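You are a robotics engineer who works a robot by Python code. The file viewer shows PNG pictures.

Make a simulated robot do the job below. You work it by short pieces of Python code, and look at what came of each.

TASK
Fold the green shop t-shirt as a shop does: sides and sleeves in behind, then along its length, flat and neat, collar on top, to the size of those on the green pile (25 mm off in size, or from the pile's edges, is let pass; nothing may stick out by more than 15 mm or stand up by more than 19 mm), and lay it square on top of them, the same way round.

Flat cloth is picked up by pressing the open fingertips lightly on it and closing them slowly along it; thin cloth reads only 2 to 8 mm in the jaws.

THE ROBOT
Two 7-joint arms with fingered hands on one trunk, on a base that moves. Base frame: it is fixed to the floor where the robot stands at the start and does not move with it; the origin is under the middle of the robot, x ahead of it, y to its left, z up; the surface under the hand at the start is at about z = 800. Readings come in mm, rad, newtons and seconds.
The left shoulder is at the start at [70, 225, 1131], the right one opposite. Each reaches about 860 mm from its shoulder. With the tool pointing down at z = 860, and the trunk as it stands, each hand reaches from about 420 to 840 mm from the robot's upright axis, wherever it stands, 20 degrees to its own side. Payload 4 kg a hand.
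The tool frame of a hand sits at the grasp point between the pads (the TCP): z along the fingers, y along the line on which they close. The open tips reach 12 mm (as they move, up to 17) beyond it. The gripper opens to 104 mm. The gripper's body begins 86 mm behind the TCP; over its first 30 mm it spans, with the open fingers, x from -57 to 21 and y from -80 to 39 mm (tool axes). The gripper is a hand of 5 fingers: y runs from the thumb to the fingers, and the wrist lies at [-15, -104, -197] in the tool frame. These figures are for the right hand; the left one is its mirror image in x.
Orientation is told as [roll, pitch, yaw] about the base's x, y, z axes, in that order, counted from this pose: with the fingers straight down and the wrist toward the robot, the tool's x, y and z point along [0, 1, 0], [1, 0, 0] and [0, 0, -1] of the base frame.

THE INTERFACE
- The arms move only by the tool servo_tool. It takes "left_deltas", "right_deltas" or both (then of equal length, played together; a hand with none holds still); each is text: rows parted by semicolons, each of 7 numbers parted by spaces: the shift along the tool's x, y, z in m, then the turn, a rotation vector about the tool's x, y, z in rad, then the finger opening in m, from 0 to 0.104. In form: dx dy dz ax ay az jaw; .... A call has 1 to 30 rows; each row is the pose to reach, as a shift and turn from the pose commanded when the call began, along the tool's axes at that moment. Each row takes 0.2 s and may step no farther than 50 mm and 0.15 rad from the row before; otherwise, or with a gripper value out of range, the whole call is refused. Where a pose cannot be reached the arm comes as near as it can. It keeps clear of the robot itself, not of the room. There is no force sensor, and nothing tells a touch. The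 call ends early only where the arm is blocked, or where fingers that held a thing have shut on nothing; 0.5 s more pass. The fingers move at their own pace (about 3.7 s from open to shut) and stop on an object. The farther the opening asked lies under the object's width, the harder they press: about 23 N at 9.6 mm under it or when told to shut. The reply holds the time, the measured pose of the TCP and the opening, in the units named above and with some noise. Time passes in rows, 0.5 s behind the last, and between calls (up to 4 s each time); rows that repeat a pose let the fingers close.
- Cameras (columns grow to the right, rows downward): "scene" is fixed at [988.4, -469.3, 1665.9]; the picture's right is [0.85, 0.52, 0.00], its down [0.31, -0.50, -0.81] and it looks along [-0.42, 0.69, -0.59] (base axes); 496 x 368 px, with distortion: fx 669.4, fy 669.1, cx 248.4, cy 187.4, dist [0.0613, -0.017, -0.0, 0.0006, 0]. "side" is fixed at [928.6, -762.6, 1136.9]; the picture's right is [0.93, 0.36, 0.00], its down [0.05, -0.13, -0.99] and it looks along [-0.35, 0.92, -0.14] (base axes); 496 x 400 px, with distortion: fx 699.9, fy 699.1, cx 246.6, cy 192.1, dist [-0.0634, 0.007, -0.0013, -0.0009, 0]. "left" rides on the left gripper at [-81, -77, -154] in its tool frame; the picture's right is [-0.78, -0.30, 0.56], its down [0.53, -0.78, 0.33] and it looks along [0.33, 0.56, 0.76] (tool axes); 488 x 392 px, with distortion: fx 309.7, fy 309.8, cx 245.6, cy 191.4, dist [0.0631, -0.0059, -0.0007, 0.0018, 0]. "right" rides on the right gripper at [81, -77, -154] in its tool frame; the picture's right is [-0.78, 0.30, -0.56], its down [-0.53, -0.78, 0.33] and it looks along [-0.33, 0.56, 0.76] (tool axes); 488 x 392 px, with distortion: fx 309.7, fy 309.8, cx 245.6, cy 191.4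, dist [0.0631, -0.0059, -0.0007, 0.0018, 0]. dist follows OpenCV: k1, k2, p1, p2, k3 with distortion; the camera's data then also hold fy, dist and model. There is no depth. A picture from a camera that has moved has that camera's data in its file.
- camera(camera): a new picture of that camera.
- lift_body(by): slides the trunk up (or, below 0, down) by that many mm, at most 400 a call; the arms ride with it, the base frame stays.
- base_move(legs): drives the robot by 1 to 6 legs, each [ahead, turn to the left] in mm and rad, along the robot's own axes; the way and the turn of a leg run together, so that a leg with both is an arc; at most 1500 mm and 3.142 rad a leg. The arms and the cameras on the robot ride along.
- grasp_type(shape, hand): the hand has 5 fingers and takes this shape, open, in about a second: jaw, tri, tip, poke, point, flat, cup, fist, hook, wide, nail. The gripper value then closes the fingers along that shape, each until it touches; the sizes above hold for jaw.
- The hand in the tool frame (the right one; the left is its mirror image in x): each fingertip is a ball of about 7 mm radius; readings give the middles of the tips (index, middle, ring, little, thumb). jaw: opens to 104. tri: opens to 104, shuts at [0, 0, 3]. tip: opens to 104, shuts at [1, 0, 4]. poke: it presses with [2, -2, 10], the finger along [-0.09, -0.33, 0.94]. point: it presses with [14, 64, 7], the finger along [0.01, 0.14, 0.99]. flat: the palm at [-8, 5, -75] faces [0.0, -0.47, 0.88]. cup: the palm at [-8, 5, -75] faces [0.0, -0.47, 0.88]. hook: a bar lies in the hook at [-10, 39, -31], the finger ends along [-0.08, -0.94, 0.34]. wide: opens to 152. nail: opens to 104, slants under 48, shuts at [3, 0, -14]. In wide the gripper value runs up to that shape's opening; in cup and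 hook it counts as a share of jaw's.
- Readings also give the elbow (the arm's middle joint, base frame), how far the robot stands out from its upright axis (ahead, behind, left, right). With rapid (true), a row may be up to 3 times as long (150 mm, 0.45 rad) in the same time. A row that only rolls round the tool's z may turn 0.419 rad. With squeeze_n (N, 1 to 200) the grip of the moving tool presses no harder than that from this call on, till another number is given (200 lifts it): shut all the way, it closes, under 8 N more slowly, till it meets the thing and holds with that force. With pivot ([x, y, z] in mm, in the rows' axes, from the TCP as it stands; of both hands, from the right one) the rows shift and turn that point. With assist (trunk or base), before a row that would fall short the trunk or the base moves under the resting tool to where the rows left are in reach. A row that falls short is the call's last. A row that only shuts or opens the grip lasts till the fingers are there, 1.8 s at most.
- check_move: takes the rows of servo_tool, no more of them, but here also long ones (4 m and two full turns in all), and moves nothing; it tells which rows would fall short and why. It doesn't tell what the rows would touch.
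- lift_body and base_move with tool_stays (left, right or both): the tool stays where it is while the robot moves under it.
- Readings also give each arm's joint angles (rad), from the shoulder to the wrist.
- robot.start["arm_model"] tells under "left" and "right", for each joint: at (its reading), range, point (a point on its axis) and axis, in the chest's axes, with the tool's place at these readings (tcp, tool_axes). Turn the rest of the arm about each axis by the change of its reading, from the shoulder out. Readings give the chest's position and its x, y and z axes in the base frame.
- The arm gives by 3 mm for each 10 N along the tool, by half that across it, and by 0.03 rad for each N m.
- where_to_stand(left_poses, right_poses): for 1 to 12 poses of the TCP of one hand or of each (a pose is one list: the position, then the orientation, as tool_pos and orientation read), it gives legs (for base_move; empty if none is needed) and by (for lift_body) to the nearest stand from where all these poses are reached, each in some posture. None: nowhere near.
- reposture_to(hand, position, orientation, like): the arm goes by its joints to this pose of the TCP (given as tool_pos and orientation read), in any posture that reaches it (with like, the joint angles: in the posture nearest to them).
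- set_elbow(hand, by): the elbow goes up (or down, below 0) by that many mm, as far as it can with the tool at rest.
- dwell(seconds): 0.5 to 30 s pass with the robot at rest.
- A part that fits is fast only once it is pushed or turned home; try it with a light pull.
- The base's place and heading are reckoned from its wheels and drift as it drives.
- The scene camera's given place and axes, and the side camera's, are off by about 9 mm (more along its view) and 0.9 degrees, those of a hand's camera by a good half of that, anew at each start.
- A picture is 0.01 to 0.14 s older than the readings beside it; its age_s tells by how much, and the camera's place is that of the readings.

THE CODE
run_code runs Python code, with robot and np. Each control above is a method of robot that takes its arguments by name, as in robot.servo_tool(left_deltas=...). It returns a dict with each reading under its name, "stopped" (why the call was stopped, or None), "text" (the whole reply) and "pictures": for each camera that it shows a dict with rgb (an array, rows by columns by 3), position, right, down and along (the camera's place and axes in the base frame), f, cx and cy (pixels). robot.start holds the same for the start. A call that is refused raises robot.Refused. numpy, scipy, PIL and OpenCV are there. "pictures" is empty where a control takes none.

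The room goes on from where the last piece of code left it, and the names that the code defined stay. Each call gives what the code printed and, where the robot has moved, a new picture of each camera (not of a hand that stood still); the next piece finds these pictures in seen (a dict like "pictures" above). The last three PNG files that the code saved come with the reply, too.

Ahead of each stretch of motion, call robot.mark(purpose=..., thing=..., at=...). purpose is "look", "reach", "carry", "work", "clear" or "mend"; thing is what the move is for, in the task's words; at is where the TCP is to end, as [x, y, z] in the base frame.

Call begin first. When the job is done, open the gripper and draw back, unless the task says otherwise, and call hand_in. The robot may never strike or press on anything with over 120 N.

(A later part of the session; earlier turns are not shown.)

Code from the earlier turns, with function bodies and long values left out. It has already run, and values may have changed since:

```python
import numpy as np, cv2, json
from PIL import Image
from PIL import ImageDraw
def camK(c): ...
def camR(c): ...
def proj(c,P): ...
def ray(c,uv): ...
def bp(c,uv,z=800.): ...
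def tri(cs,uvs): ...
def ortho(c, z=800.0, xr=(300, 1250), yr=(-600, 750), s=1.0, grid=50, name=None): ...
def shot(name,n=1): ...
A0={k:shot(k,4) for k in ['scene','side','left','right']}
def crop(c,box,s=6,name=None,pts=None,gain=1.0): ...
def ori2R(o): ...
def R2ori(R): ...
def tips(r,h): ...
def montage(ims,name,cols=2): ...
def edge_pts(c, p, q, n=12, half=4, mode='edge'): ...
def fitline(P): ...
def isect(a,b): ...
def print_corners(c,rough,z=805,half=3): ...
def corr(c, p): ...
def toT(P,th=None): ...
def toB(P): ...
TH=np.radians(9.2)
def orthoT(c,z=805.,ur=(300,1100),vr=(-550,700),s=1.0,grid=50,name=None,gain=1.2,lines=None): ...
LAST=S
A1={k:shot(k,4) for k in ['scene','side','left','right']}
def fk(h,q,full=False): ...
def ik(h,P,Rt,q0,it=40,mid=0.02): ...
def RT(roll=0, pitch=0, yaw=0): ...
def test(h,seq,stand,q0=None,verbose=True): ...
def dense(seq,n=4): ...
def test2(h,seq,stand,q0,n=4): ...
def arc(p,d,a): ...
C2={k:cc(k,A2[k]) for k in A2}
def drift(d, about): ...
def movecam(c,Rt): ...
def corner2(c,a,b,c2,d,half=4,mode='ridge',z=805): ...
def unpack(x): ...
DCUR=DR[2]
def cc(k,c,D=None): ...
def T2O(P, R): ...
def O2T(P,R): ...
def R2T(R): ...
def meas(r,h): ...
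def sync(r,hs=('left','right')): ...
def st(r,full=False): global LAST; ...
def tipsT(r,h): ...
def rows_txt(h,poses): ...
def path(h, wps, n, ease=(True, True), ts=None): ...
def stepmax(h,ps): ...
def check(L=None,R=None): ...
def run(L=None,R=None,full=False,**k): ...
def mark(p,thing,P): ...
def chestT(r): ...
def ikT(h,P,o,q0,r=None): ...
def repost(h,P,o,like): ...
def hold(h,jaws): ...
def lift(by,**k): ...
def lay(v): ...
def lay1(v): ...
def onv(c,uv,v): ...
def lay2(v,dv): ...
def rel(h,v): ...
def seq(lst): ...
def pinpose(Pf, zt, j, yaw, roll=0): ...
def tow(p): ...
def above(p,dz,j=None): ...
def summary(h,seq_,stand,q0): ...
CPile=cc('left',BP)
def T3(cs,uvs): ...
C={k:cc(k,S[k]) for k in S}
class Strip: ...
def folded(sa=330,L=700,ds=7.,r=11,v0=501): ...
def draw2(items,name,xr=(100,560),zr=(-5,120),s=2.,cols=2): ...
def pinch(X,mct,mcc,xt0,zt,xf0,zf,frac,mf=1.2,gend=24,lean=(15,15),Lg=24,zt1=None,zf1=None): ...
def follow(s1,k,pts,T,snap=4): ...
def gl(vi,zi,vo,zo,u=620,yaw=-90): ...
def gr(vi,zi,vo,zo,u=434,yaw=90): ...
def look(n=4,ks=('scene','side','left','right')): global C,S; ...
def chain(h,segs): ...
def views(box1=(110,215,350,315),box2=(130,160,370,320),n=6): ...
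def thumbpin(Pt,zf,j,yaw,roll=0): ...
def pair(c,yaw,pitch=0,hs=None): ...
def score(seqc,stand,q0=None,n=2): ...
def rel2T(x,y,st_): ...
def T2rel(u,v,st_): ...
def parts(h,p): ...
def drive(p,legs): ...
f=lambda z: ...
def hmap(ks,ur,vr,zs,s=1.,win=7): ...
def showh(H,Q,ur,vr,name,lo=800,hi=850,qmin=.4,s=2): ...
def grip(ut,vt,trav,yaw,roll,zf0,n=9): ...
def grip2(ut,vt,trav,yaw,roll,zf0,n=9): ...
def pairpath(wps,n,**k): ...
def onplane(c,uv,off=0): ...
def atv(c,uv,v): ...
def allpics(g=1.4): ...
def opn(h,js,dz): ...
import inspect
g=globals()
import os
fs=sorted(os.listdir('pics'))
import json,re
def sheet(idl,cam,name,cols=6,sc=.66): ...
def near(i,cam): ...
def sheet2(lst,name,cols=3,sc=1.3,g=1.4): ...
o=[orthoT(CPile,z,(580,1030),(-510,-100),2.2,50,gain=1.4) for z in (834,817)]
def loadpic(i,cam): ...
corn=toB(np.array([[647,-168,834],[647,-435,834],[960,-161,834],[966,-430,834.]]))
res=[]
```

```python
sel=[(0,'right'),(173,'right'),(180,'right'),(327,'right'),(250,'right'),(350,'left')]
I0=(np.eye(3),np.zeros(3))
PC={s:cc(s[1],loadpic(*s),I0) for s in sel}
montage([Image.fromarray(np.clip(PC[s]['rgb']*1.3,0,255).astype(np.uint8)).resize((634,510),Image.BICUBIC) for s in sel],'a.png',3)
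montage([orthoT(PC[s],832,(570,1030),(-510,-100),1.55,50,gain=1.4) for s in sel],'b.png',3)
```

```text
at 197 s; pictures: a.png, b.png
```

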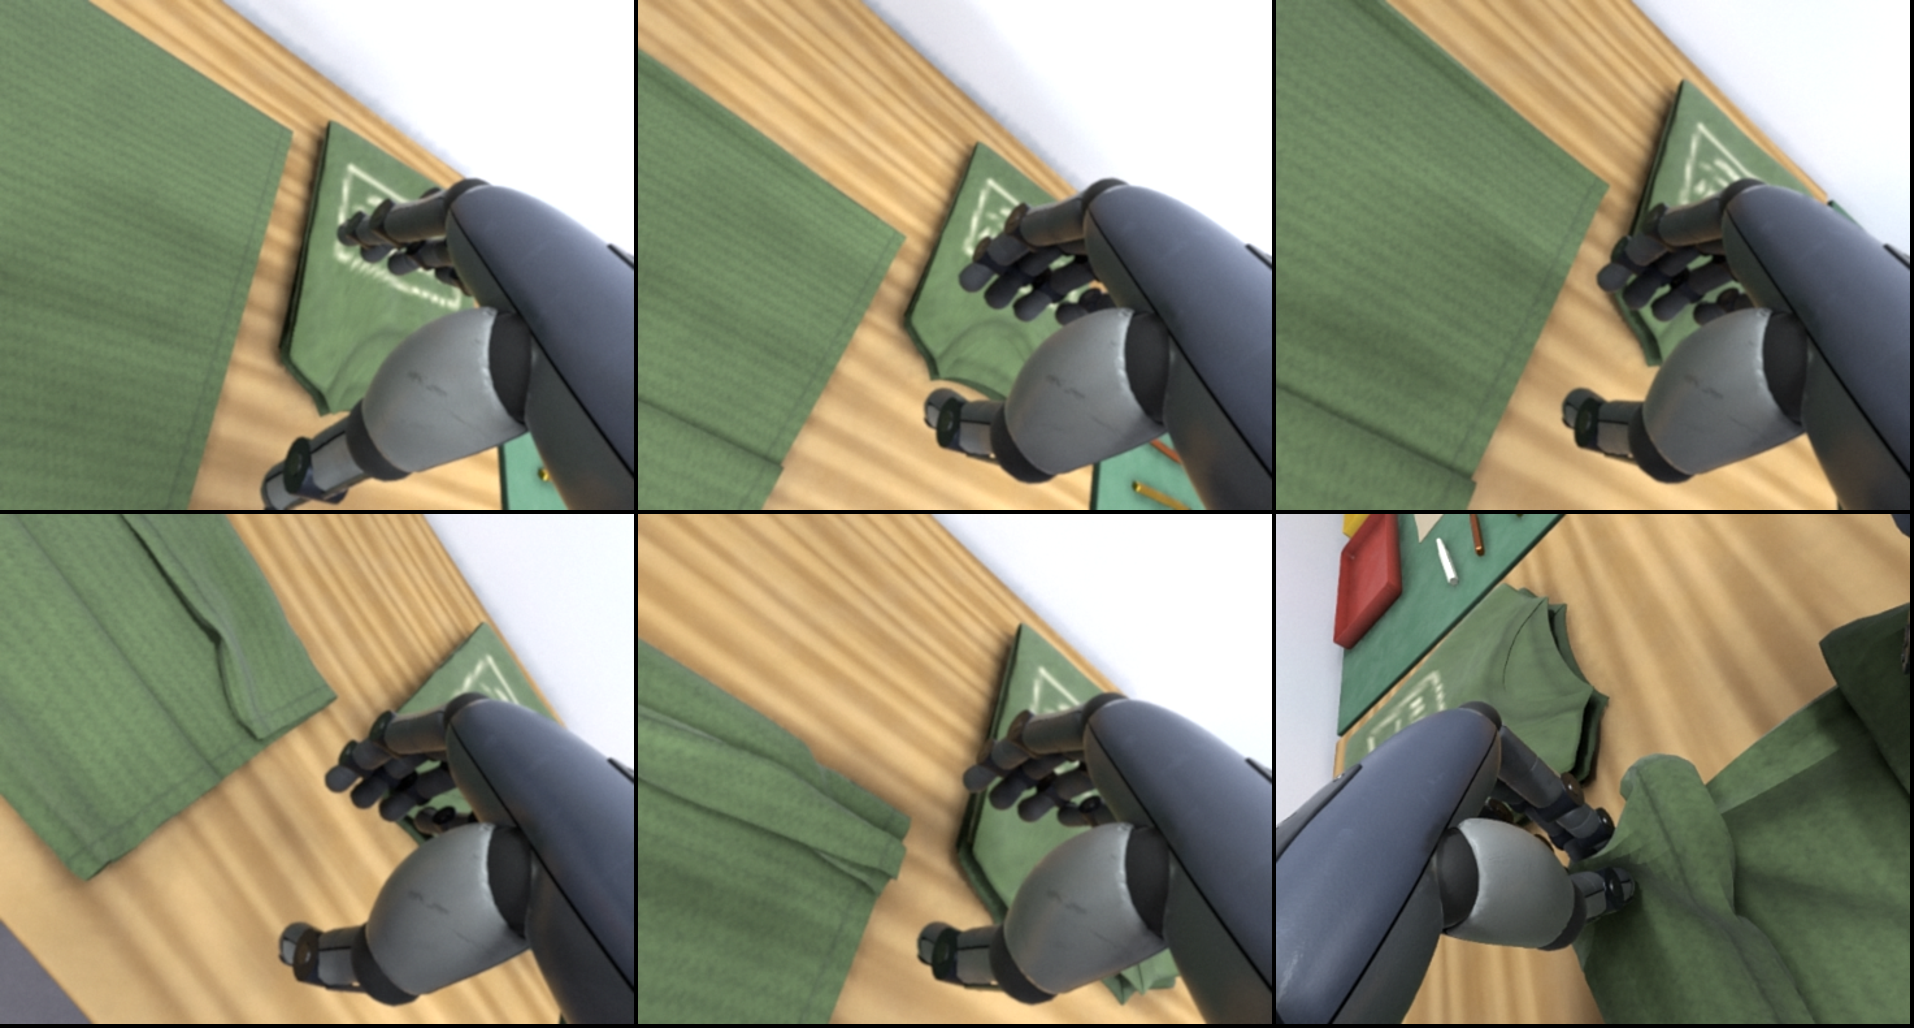

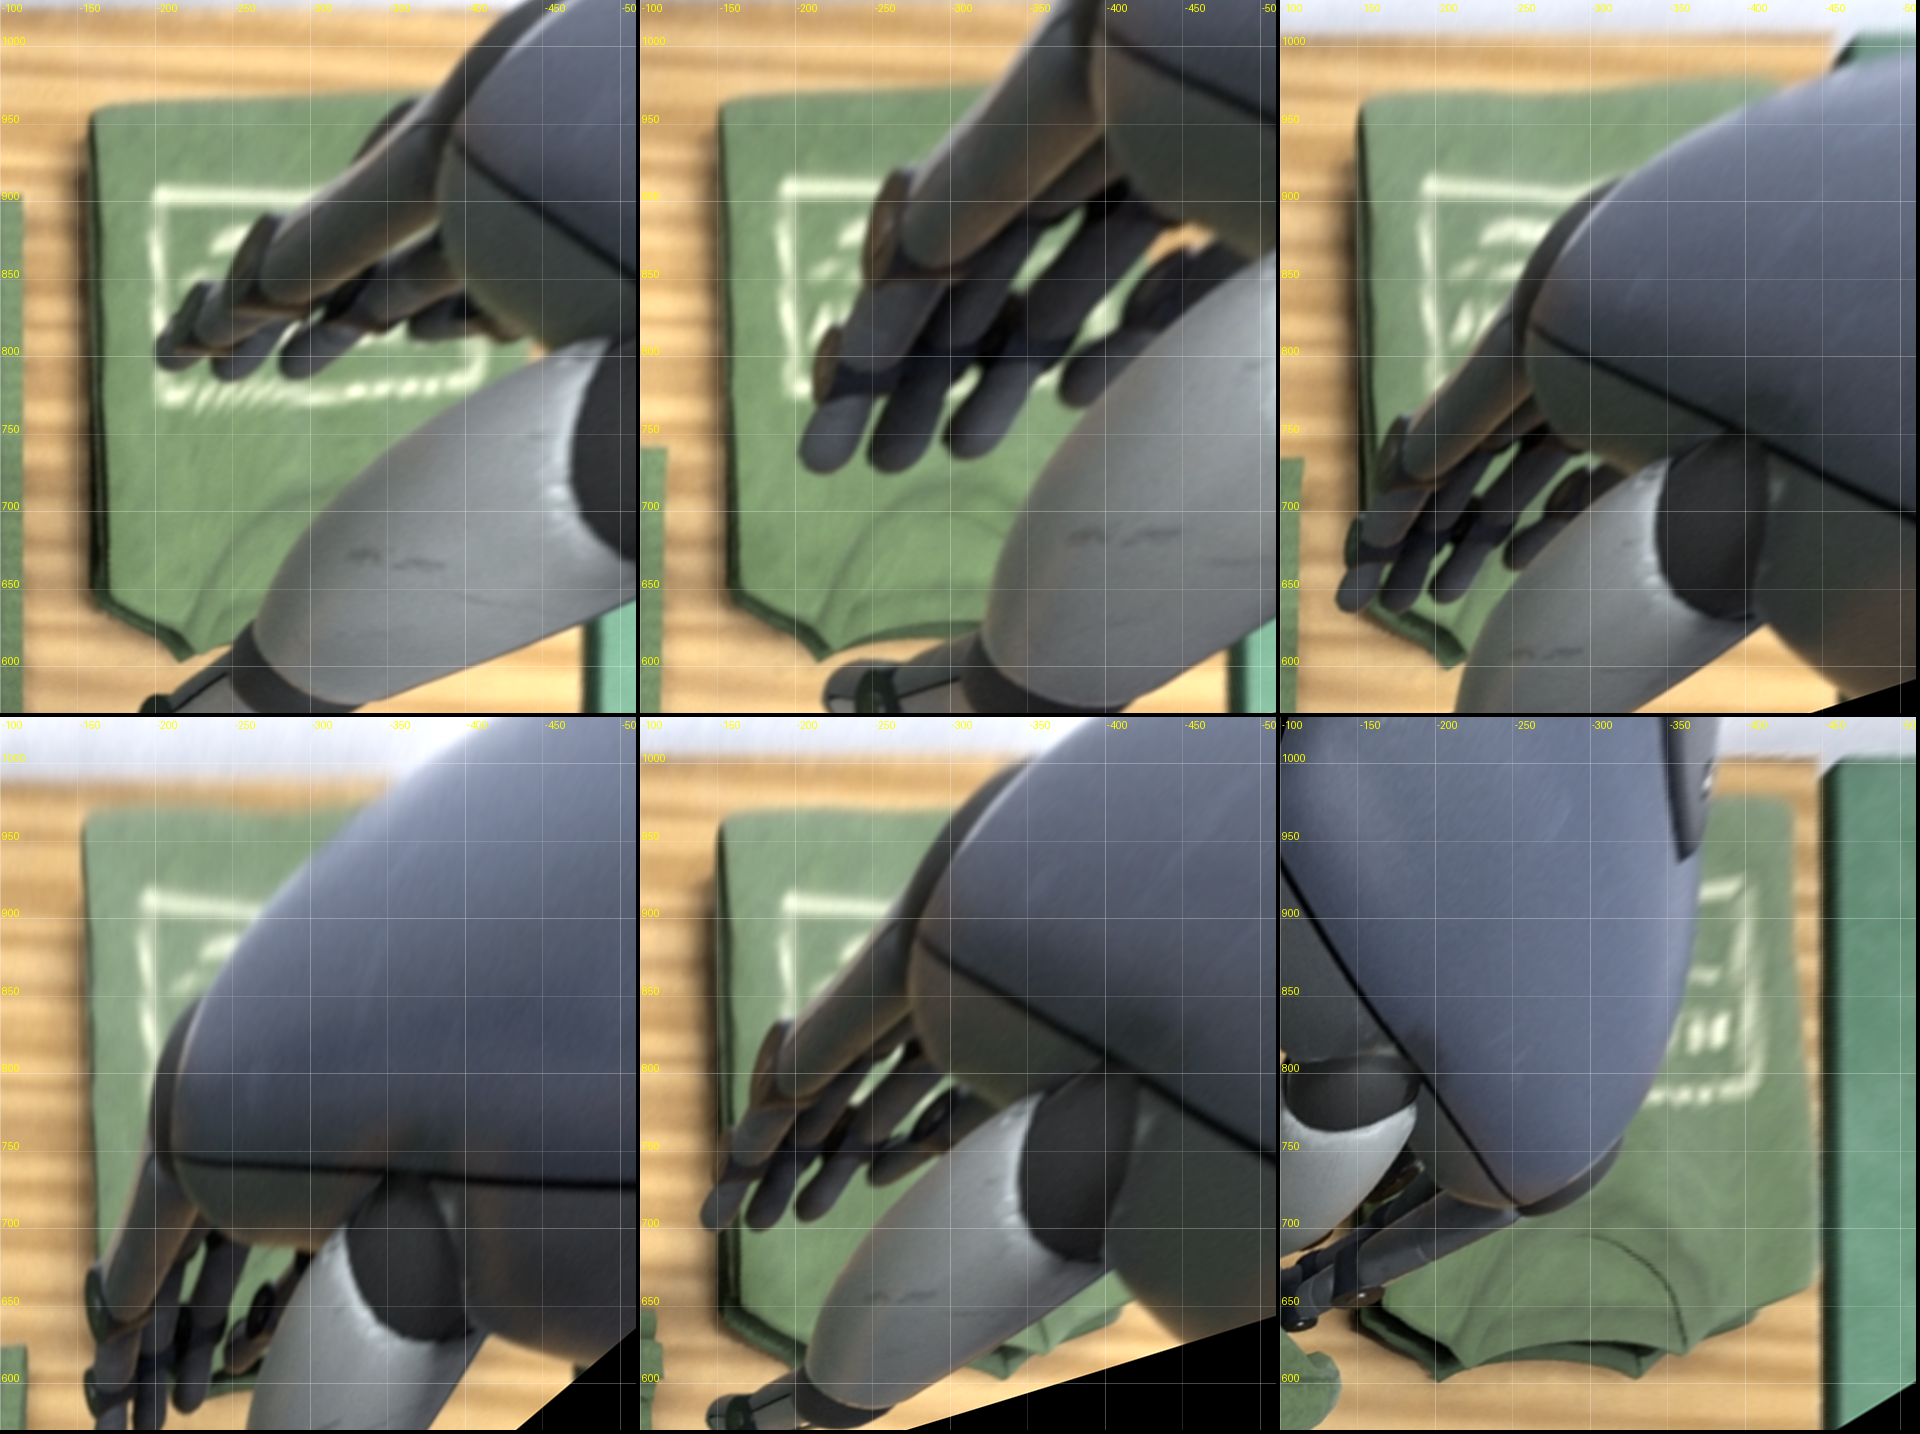

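```python
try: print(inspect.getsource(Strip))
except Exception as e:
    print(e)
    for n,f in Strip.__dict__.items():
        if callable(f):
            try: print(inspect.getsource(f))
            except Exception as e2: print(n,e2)
import shutil; print(shutil.which('gcc'),shutil.which('cc'),os.cpu_count())
try:
    import numba; print('numba',numba.__version__)
except Exception as e: print(e)
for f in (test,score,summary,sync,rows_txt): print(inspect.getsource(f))
```

```text
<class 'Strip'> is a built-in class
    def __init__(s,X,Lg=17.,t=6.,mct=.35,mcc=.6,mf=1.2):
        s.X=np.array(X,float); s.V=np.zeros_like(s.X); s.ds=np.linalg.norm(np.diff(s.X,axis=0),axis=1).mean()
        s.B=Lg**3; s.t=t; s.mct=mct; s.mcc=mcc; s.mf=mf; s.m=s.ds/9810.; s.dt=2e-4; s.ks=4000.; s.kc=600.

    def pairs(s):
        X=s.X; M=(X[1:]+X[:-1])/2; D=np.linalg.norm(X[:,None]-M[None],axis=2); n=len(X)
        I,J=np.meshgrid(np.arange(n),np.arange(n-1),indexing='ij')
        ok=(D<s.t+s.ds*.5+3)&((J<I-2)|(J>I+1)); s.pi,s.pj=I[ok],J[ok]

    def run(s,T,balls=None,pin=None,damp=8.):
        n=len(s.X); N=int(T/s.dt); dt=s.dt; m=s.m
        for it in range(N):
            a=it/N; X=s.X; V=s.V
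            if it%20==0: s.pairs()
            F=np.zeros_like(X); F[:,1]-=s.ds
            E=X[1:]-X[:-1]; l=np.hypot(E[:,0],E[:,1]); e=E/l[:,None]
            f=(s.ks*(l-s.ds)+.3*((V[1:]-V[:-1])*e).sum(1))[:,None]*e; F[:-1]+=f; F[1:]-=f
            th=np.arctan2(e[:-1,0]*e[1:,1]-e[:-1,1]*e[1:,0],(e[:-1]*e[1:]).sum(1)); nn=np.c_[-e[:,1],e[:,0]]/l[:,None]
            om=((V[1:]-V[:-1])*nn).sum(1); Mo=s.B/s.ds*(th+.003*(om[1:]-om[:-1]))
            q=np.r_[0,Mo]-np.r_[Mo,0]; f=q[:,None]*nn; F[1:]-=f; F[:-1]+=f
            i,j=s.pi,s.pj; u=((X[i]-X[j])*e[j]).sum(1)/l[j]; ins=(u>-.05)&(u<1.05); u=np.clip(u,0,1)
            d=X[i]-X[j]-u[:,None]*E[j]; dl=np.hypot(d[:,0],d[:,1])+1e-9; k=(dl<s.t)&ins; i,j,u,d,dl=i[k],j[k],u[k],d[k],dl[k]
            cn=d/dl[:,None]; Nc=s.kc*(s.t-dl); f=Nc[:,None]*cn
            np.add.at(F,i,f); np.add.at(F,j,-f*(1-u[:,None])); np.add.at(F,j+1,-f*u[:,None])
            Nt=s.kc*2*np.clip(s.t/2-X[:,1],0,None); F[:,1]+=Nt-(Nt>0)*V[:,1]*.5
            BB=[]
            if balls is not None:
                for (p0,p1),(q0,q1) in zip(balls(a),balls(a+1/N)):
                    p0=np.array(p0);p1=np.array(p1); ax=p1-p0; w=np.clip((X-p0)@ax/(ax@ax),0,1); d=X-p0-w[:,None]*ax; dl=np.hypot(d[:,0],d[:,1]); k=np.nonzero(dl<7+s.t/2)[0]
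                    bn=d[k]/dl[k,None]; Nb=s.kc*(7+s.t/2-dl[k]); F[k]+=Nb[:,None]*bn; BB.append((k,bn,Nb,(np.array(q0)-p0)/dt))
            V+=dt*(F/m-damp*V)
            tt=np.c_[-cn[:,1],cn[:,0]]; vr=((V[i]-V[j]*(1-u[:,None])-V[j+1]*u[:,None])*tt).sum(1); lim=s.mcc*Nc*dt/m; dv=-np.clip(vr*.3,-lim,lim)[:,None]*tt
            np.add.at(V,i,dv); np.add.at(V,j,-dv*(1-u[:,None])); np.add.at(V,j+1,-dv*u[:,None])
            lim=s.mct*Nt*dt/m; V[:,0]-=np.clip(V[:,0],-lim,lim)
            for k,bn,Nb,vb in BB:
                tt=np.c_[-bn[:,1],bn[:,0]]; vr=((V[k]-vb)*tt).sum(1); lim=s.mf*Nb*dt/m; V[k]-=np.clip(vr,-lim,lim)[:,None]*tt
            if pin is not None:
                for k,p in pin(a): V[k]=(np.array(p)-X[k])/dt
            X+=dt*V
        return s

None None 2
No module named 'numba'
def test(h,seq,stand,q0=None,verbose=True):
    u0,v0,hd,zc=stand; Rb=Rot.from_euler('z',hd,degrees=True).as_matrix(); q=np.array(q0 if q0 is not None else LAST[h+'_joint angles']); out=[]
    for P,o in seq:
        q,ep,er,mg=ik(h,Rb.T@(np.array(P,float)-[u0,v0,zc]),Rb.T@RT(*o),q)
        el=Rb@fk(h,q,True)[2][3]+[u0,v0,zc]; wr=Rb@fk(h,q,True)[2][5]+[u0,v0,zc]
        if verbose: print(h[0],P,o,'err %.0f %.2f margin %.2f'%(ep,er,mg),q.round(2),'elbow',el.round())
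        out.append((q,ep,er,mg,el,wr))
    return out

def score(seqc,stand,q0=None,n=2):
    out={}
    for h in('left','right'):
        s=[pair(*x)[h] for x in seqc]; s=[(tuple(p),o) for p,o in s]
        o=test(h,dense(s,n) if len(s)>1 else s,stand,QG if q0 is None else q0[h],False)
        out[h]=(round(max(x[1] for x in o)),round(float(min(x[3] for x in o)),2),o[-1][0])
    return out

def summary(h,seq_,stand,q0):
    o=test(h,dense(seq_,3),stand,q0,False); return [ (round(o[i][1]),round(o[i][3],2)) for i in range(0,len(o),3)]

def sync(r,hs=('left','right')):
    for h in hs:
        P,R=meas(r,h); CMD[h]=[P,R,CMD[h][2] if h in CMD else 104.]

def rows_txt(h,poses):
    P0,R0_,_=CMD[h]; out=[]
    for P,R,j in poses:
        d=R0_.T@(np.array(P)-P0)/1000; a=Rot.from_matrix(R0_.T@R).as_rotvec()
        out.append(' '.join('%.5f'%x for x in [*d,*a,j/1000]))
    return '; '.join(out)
at 197 s; pictures: none, as the robot has not moved
```

```python
import copy,time
class MS:
    def __init__(s,Xs,Lg=15.,t=4.,mct=.8,mcc=.6,mf=1.2,edge=0.):
        s.X=np.vstack(Xs).astype(float); s.V=np.zeros_like(s.X); s.ds=5.
        s.ends=np.cumsum([len(x) for x in Xs]); s.lk=np.ones(len(s.X)-1); s.lk[s.ends[:-1]-1]=0
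        s.B=Lg**3; s.t=t; s.mct=mct; s.mcc=mcc; s.mf=mf; s.m=s.ds/9810.; s.dt=2e-4; s.ks=4000.; s.kc=600.; s.edge=edge; s.fix=[]
    def pairs(s):
        X=s.X; M=(X[1:]+X[:-1])/2; D=np.linalg.norm(X[:,None]-M[None],axis=2); n=len(X)
        I,J=np.meshgrid(np.arange(n),np.arange(n-1),indexing='ij')
        ok=(D<s.t+s.ds*.5+3)&((J<I-2)|(J>I+1))&(s.lk[J]>0); s.pi,s.pj=I[ok],J[ok]
    def run(s,T,balls=None,pin=None,damp=10.):
        N=int(T/s.dt); dt=s.dt; m=s.m; hk=s.lk[1:]*s.lk[:-1]
        for it in range(N):
            a=it/N; X=s.X; V=s.V
            if it%20==0: s.pairs()
            F=np.zeros_like(X); F[:,1]-=s.ds
            E=X[1:]-X[:-1]; l=np.hypot(E[:,0],E[:,1]); e=E/l[:,None]
            f=(s.lk*(s.ks*(l-s.ds)+.3*((V[1:]-V[:-1])*e).sum(1)))[:,None]*e; F[:-1]+=f; F[1:]-=f
            th=np.arctan2(e[:-1,0]*e[1:,1]-e[:-1,1]*e[1:,0],(e[:-1]*e[1:]).sum(1)); nn=np.c_[-e[:,1],e[:,0]]/l[:,None]
            om=((V[1:]-V[:-1])*nn).sum(1); Mo=hk*s.B/s.ds*(th+.003*(om[1:]-om[:-1]))
            q=np.r_[0,Mo]-np.r_[Mo,0]; f=q[:,None]*nn; F[1:]-=f; F[:-1]+=f
            i,j=s.pi,s.pj; u=((X[i]-X[j])*e[j]).sum(1)/l[j]; ins=(u>-.05)&(u<1.05); u=np.clip(u,0,1)
            d=X[i]-X[j]-u[:,None]*E[j]; dl=np.hypot(d[:,0],d[:,1])+1e-9; k=(dl<s.t)&ins; i,j,u,d,dl=i[k],j[k],u[k],d[k],dl[k]
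            cn=d/dl[:,None]; Nc=s.kc*(s.t-dl); f=Nc[:,None]*cn
            np.add.at(F,i,f); np.add.at(F,j,-f*(1-u[:,None])); np.add.at(F,j+1,-f*u[:,None])
            gz=-np.clip(X[:,0]-s.edge+4,0,None)**2*.12
            Nt=s.kc*2*np.clip(s.t/2+np.maximum(gz,-34)-X[:,1],0,3)*((X[:,0]<s.edge+6)|(X[:,1]<-28)); F[:,1]+=Nt-(Nt>0)*V[:,1]*.5
            BB=[]
            if balls is not None:
                for (p0,p1),(q0,q1) in zip(balls(a),balls(a+1/N)):
                    p0=np.array(p0);p1=np.array(p1); ax=p1-p0; w=np.clip((X-p0)@ax/(ax@ax),0,1); d=X-p0-w[:,None]*ax; dl=np.hypot(d[:,0],d[:,1]); k=np.nonzero(dl<7+s.t/2)[0]
                    bn=d[k]/dl[k,None]; Nb=s.kc*(7+s.t/2-dl[k]); F[k]+=Nb[:,None]*bn; BB.append((k,bn,Nb,(np.array(q0)-p0)/dt))
            V+=dt*(F/m-damp*V)
            tt=np.c_[-cn[:,1],cn[:,0]]; vr=((V[i]-V[j]*(1-u[:,None])-V[j+1]*u[:,None])*tt).sum(1); lim=s.mcc*Nc*dt/m; dv=-np.clip(vr*.3,-lim,lim)[:,None]*tt
            np.add.at(V,i,dv); np.add.at(V,j,-dv*(1-u[:,None])); np.add.at(V,j+1,-dv*u[:,None])
            lim=s.mct*Nt*dt/m; V[:,0]-=np.clip(V[:,0],-lim,lim)
            for k,bn,Nb,vb in BB:
                tt=np.c_[-bn[:,1],bn[:,0]]; vr=((V[k]-vb)*tt).sum(1); lim=s.mf*Nb*dt/m; V[k]-=np.clip(vr,-lim,lim)[:,None]*tt
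            V[s.fix,0]=0
            if pin is not None:
                for k,p in pin(a): V[k]=(np.array(p)-X[k])/dt
            X+=dt*V
        return s
def resamp(P,ds=5.):
    P=np.array(P,float); d=np.r_[0,np.cumsum(np.linalg.norm(np.diff(P,axis=0),axis=1))]; t=np.arange(0,d[-1],ds)
    return np.c_[np.interp(t,d,P[:,0]),np.interp(t,d,P[:,1])]
def loop(x,z0,z1): 
    r=abs(z1-z0)/2; a=np.linspace(0,np.pi,9); return [(x-r+r*np.sin(t),(z0+z1)/2-(z1-z0)/2*np.cos(t)) for t in a]
def drawms(L,name,xr=(-150,60),zr=(-20,55),s=2.3,cols=4):
    ims=[]
    for lab,m,b in L:
        I=Image.new('RGB',(int((xr[1]-xr[0])*s),int((zr[1]-zr[0])*s)),'white'); d=ImageDraw.Draw(I); T=lambda p:((p[0]-xr[0])*s,(zr[1]-p[1])*s)
        for x in range(-150,61,10): d.line([T((x,zr[0])),T((x,zr[1]))],fill=(235,235,235) if x else (150,150,150))
        for z in range(-20,56,10): d.line([T((xr[0],z)),T((xr[1],z))],fill=(235,235,235) if z else (150,150,150))
        for k,X in enumerate(np.split(m.X,m.ends[:-1])): d.line([T(p) for p in X],fill=['blue','green','red'][k],width=3)
        for p0,p1 in (b or []): d.line([T(p0),T(p1)],fill='gray',width=2); c=T(p0); d.ellipse([c[0]-7*s,c[1]-7*s,c[0]+7*s,c[1]+7*s],outline='black')
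        d.text((2,2),lab,fill='black'); ims.append(I)
    montage(ims,name,cols)
def mk(Lg=12,xh=20,xc=5,fl=-30):
    hem=resamp([(-150,2)]+loop(xh,2,14)+[(fl,14)]); col=resamp([(-150,31)]+loop(xc,31,19)+[(-130,19)])
    m=MS([hem,col],Lg=Lg); m.fix=[0,len(hem)]; return m.run(.6)
t0=time.time(); M0={Lg:mk(Lg) for Lg in (9,12,15)}; print(time.time()-t0)
drawms([(str(k),m,None) for k,m in M0.items()],'a.png')
```

```text
8.086472749710083
at 197 s; pictures: a.png
```

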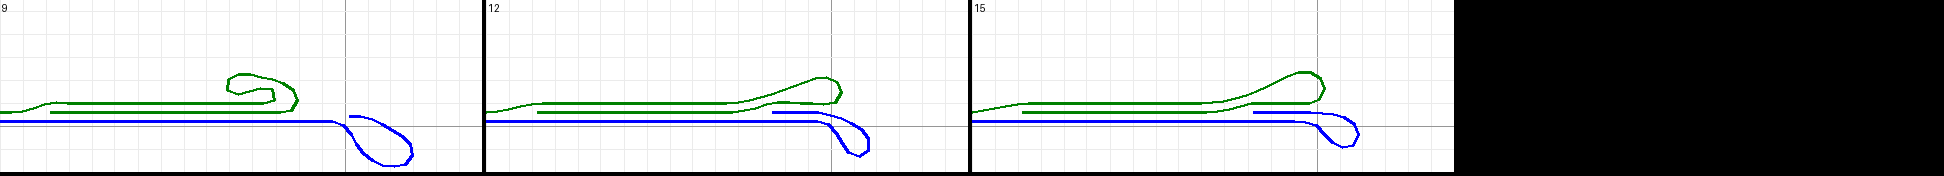

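```python
def stroke(m,pts,ang,Ts=None,speed=80.):
    m=copy.deepcopy(m); out=[]; ax=np.array([np.sin(np.radians(ang)),np.cos(np.radians(ang))])*50
    for p,q in zip(pts[:-1],pts[1:]):
        p=np.array(p,float);q=np.array(q,float); b=lambda a:[(p+(q-p)*a,p+(q-p)*a+ax)]
        m.run(max(.1,np.linalg.norm(q-p)/speed),balls=b); out.append((str(q),copy.deepcopy(m),b(1)))
    m.run(.3); out.append(('end',m,None)); return out
m=M0[15]; L=[]
t0=time.time()
L+=stroke(m,[(36,-12),(14,-4),(0,14),(45,24)],30)
L+=stroke(m,[(36,-12),(14,-4),(-12,16),(40,40)],60)
L+=stroke(m,[(32,10),(10,12),(-15,14),(40,30)],60)
L+=stroke(m,[(32,-14),(12,-10),(8,30),(30,50)],0)
print(time.time()-t0)
drawms(L,'a.png')
```

```text
25.55371356010437
at 197 s; pictures: a.png
```

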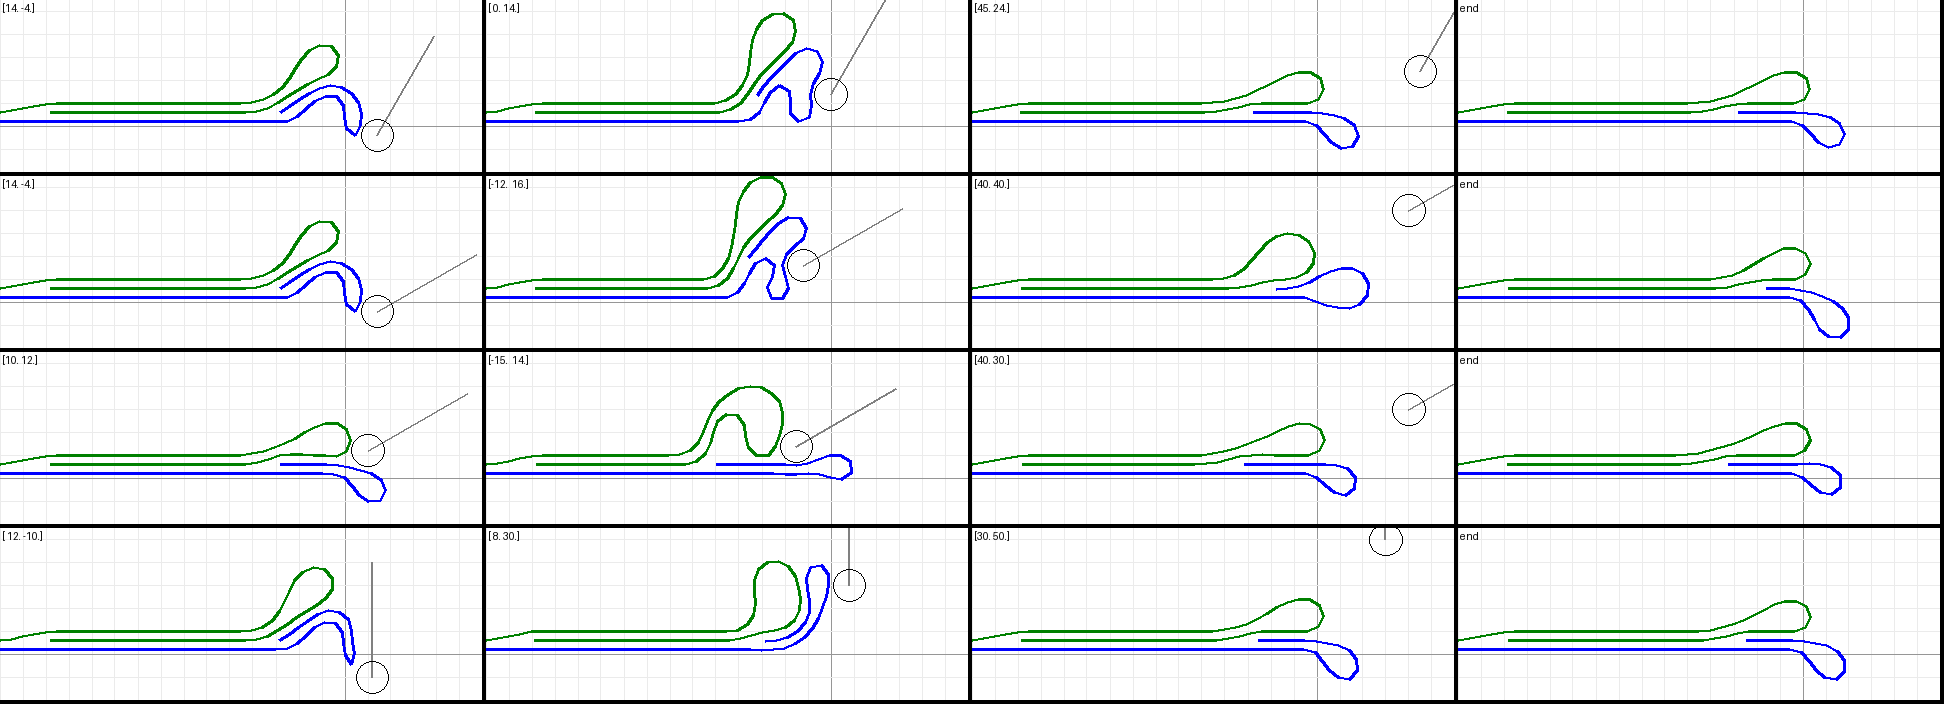

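```python
L=[]
for Lg,dz in ((15,0),(15,6),(12,0),(12,6)):
    m=copy.deepcopy(M0[Lg]); k=m.ends[0]-1; p=m.X[k].copy()
    for d0,d1 in ((0,25),(25,50),(50,65)):
        m.run(.5,pin=lambda a:[(k,p+[-(d0+(d1-d0)*a),min(dz,(d0+(d1-d0)*a))])]); L.append(('%d %d pull %d'%(Lg,dz,d1),copy.deepcopy(m),None))
    m.run(.4); L.append(('end',m,None))
drawms(L,'a.png')
```

```text
at 197 s; pictures: a.png
```

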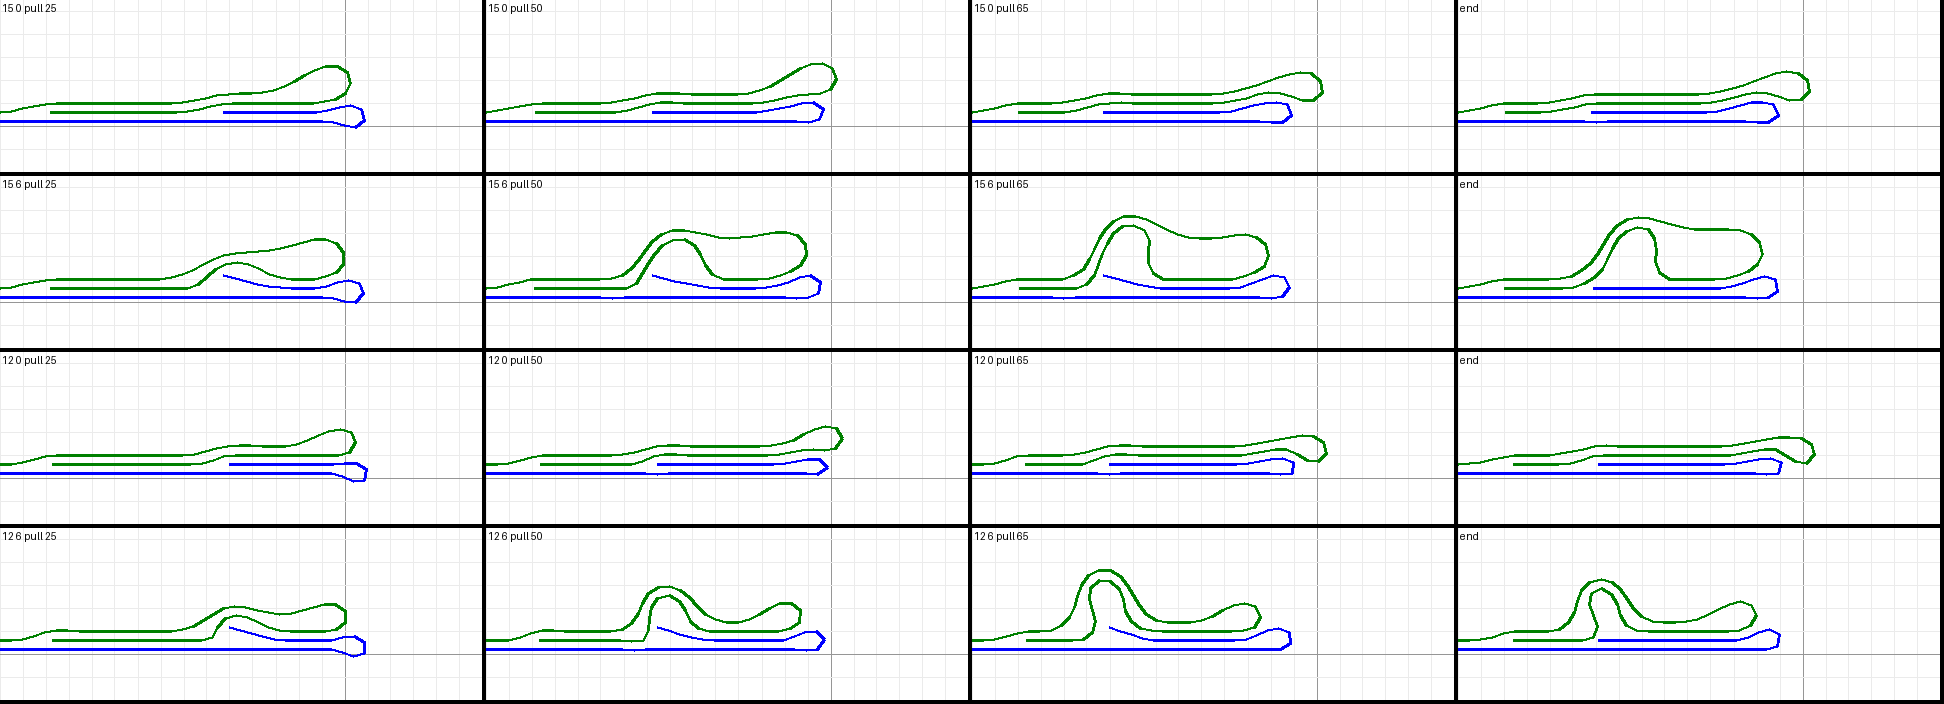

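```python
for nm,a,b in [('R shoulder',(486.5,76),(241,251)),('L shoulder',(259,250),(21,75)),('L hem inner',(329,264),(24,152.5)),('R neck',(453,163.5),(163,245.5)),('L neck',(321,249),(42,140)),('print NL',(233,157),(139,33.5)),('print NR',(356,58),(253,152)),('R flap in',(474,104),(216,251))]:
    print(nm,end=' '); T3(['left','right'],[a,b])
# silhouettes: left and right edge in each camera at several assumed heights
def edges(c,z,us):
    im=np.asarray(orthoT(c,z,(600,1000),(-520,-100),2,0,gain=1.0)).astype(int); gr=(im[...,1]>im[...,0]+6)&(im[...,1]>im[...,2]+12)
    out=[]
    for u in us:
        r=gr[int((1000-u)*2)]; i=np.nonzero(r)[0]; mid=400
        l=mid
        while l>0 and r[max(0,l-30):l].any(): l-=1
        q=mid
        while q<len(r)-1 and r[q+1:q+30].any(): q+=1
        out.append((-100-l/2,-100-q/2))
    return np.array(out)
us=np.arange(640,980,25); print(us)
for k in('left','right'):
    e=edges(C[k],850,us); print(k,'L',e[:,0],'\n   R',e[:,1])
c0=C2['scene']; orthoT(A0['scene'] if False else cc('scene',A1['scene']),802,(350,1100),(-150,650),1.8,50,'a.png')
```

```text
R shoulder [ 680.1 -446.9  849.9] [[-0.6, -0.7], [-0.5, 0.6]]
L shoulder [ 679.5 -143.5  828.2] [[0.8, 1.0], [1.2, -1.1]]
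L hem inner [ 615.3 -210.7  841.4] [[-0.2, -0.2], [-0.3, 0.2]]
R neck [ 629.2 -370.9  841.1] [[-0.2, -0.2], [-0.2, 0.2]]
L neck [ 631.9 -214.7  852.1] [[-0.6, -0.8], [-0.9, 0.7]]
print NL [ 790.6 -191.5  872.7] [[-0.1, -0.2], [-0.2, 0.2]]
print NR [ 789.5 -381.   863.6] [[-0.2, -0.3], [-0.2, 0.2]]
R flap in [ 664.  -423.2  843.8] [[0.9, 0.8], [0.6, -0.8]]
[640 665 690 715 740 765 790 815 840 865 890 915 940 965]
left L [-161.  -156.  -151.5 -152.5 -175.  -175.5 -255.5 -163.5 -154.5 -269.  -270.5 -152.5 -151.5 -152.5] 
   R [-393.5 -435.  -456.5 -462.5 -456.  -456.  -454.5 -452.5 -315.  -438.5 -425.  -410.5 -395.5 -381.5]
right L [-163.5 -156.  -151.  -149.  -150.  -152.5 -152.5 -152.5 -153.5 -159.  -269.5 -184.  -196.5 -209.5] 
   R [-400.  -463.  -465.  -463.5 -418.5 -421.  -420.  -432.  -429.5 -447.  -446.  -444.  -441.5 -433.5]
at 197 s; pictures: a.png
```

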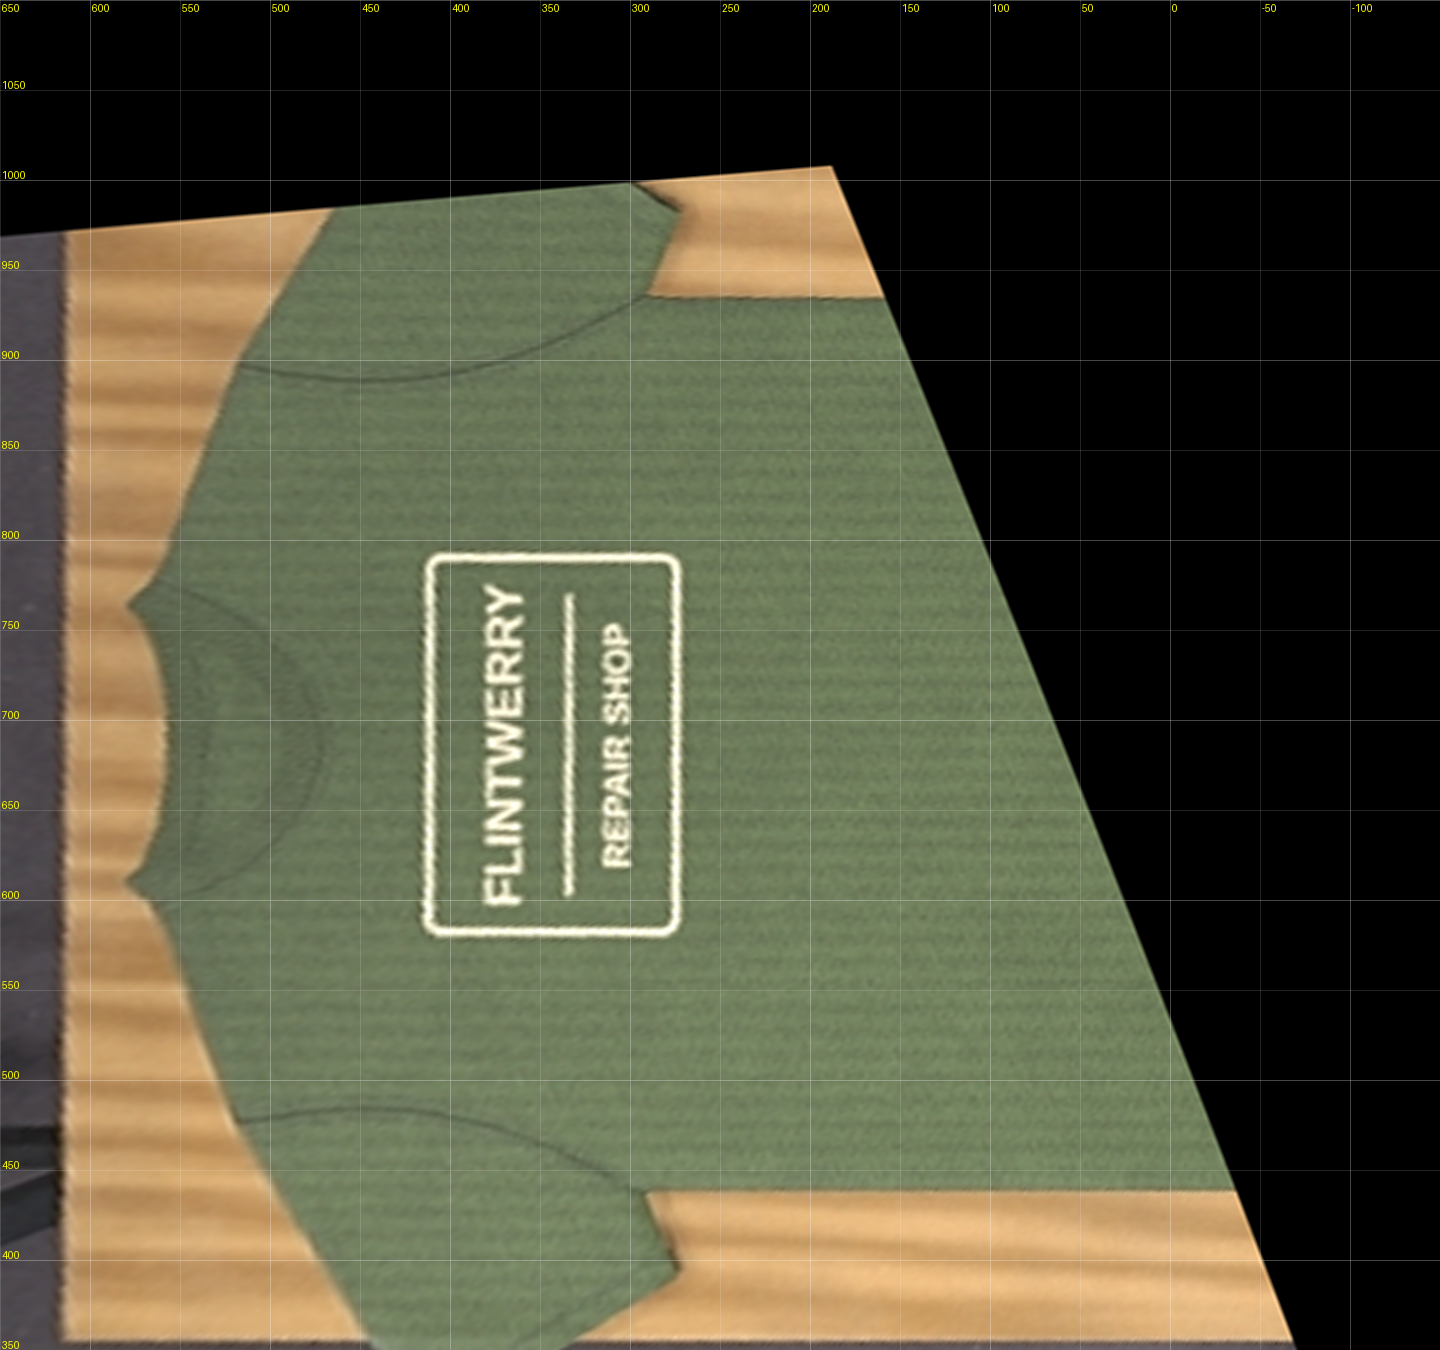

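```python
import datetime; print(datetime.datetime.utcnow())
print('start',O2T([0,0,0],np.eye(3))[0].round(),'TH',np.degrees(TH))
for nm in('A1','A2','B4','B5','S8'):
    r_=g[nm]['left'].get('r')
    if r_: print(nm,O2T(r_['chest position'],np.eye(3))[0].round(),np.degrees(r_['robot x, y, heading'][2]-TH).round())
print(LAST['text'])
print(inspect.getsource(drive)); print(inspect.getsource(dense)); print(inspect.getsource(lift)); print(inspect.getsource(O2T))
```

```text
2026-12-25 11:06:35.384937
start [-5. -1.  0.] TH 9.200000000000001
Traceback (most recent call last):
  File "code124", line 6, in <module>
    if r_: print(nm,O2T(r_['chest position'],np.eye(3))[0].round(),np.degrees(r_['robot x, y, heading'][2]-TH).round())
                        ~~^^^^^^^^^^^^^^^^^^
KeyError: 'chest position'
at 197 s; pictures: none, as the robot has not moved
```

```python
lst=[]
for cam in('left','right'):
    prev=None
    for i in sorted([int(f.split('_')[0]) for f in fs if f.endswith(cam+'.png')]):
        c=json.load(open('pics/%03d_%s.json'%(i,cam)))
        if prev is not None and np.linalg.norm(np.array(c['position'])-prev)<40: continue
        prev=np.array(c['position']); lst.append((i,cam))
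print(len(lst))
ims=[]
for i,cam in lst:
    I=Image.open('pics/%03d_%s.png'%(i,cam)).convert('RGB').resize((220,177)); ImageDraw.Draw(I).text((3,3),str(i)+cam,fill='red'); ims.append(I)
montage(ims[:88],'a.png',8)
```

```text
83
at 197 s; pictures: a.png
```

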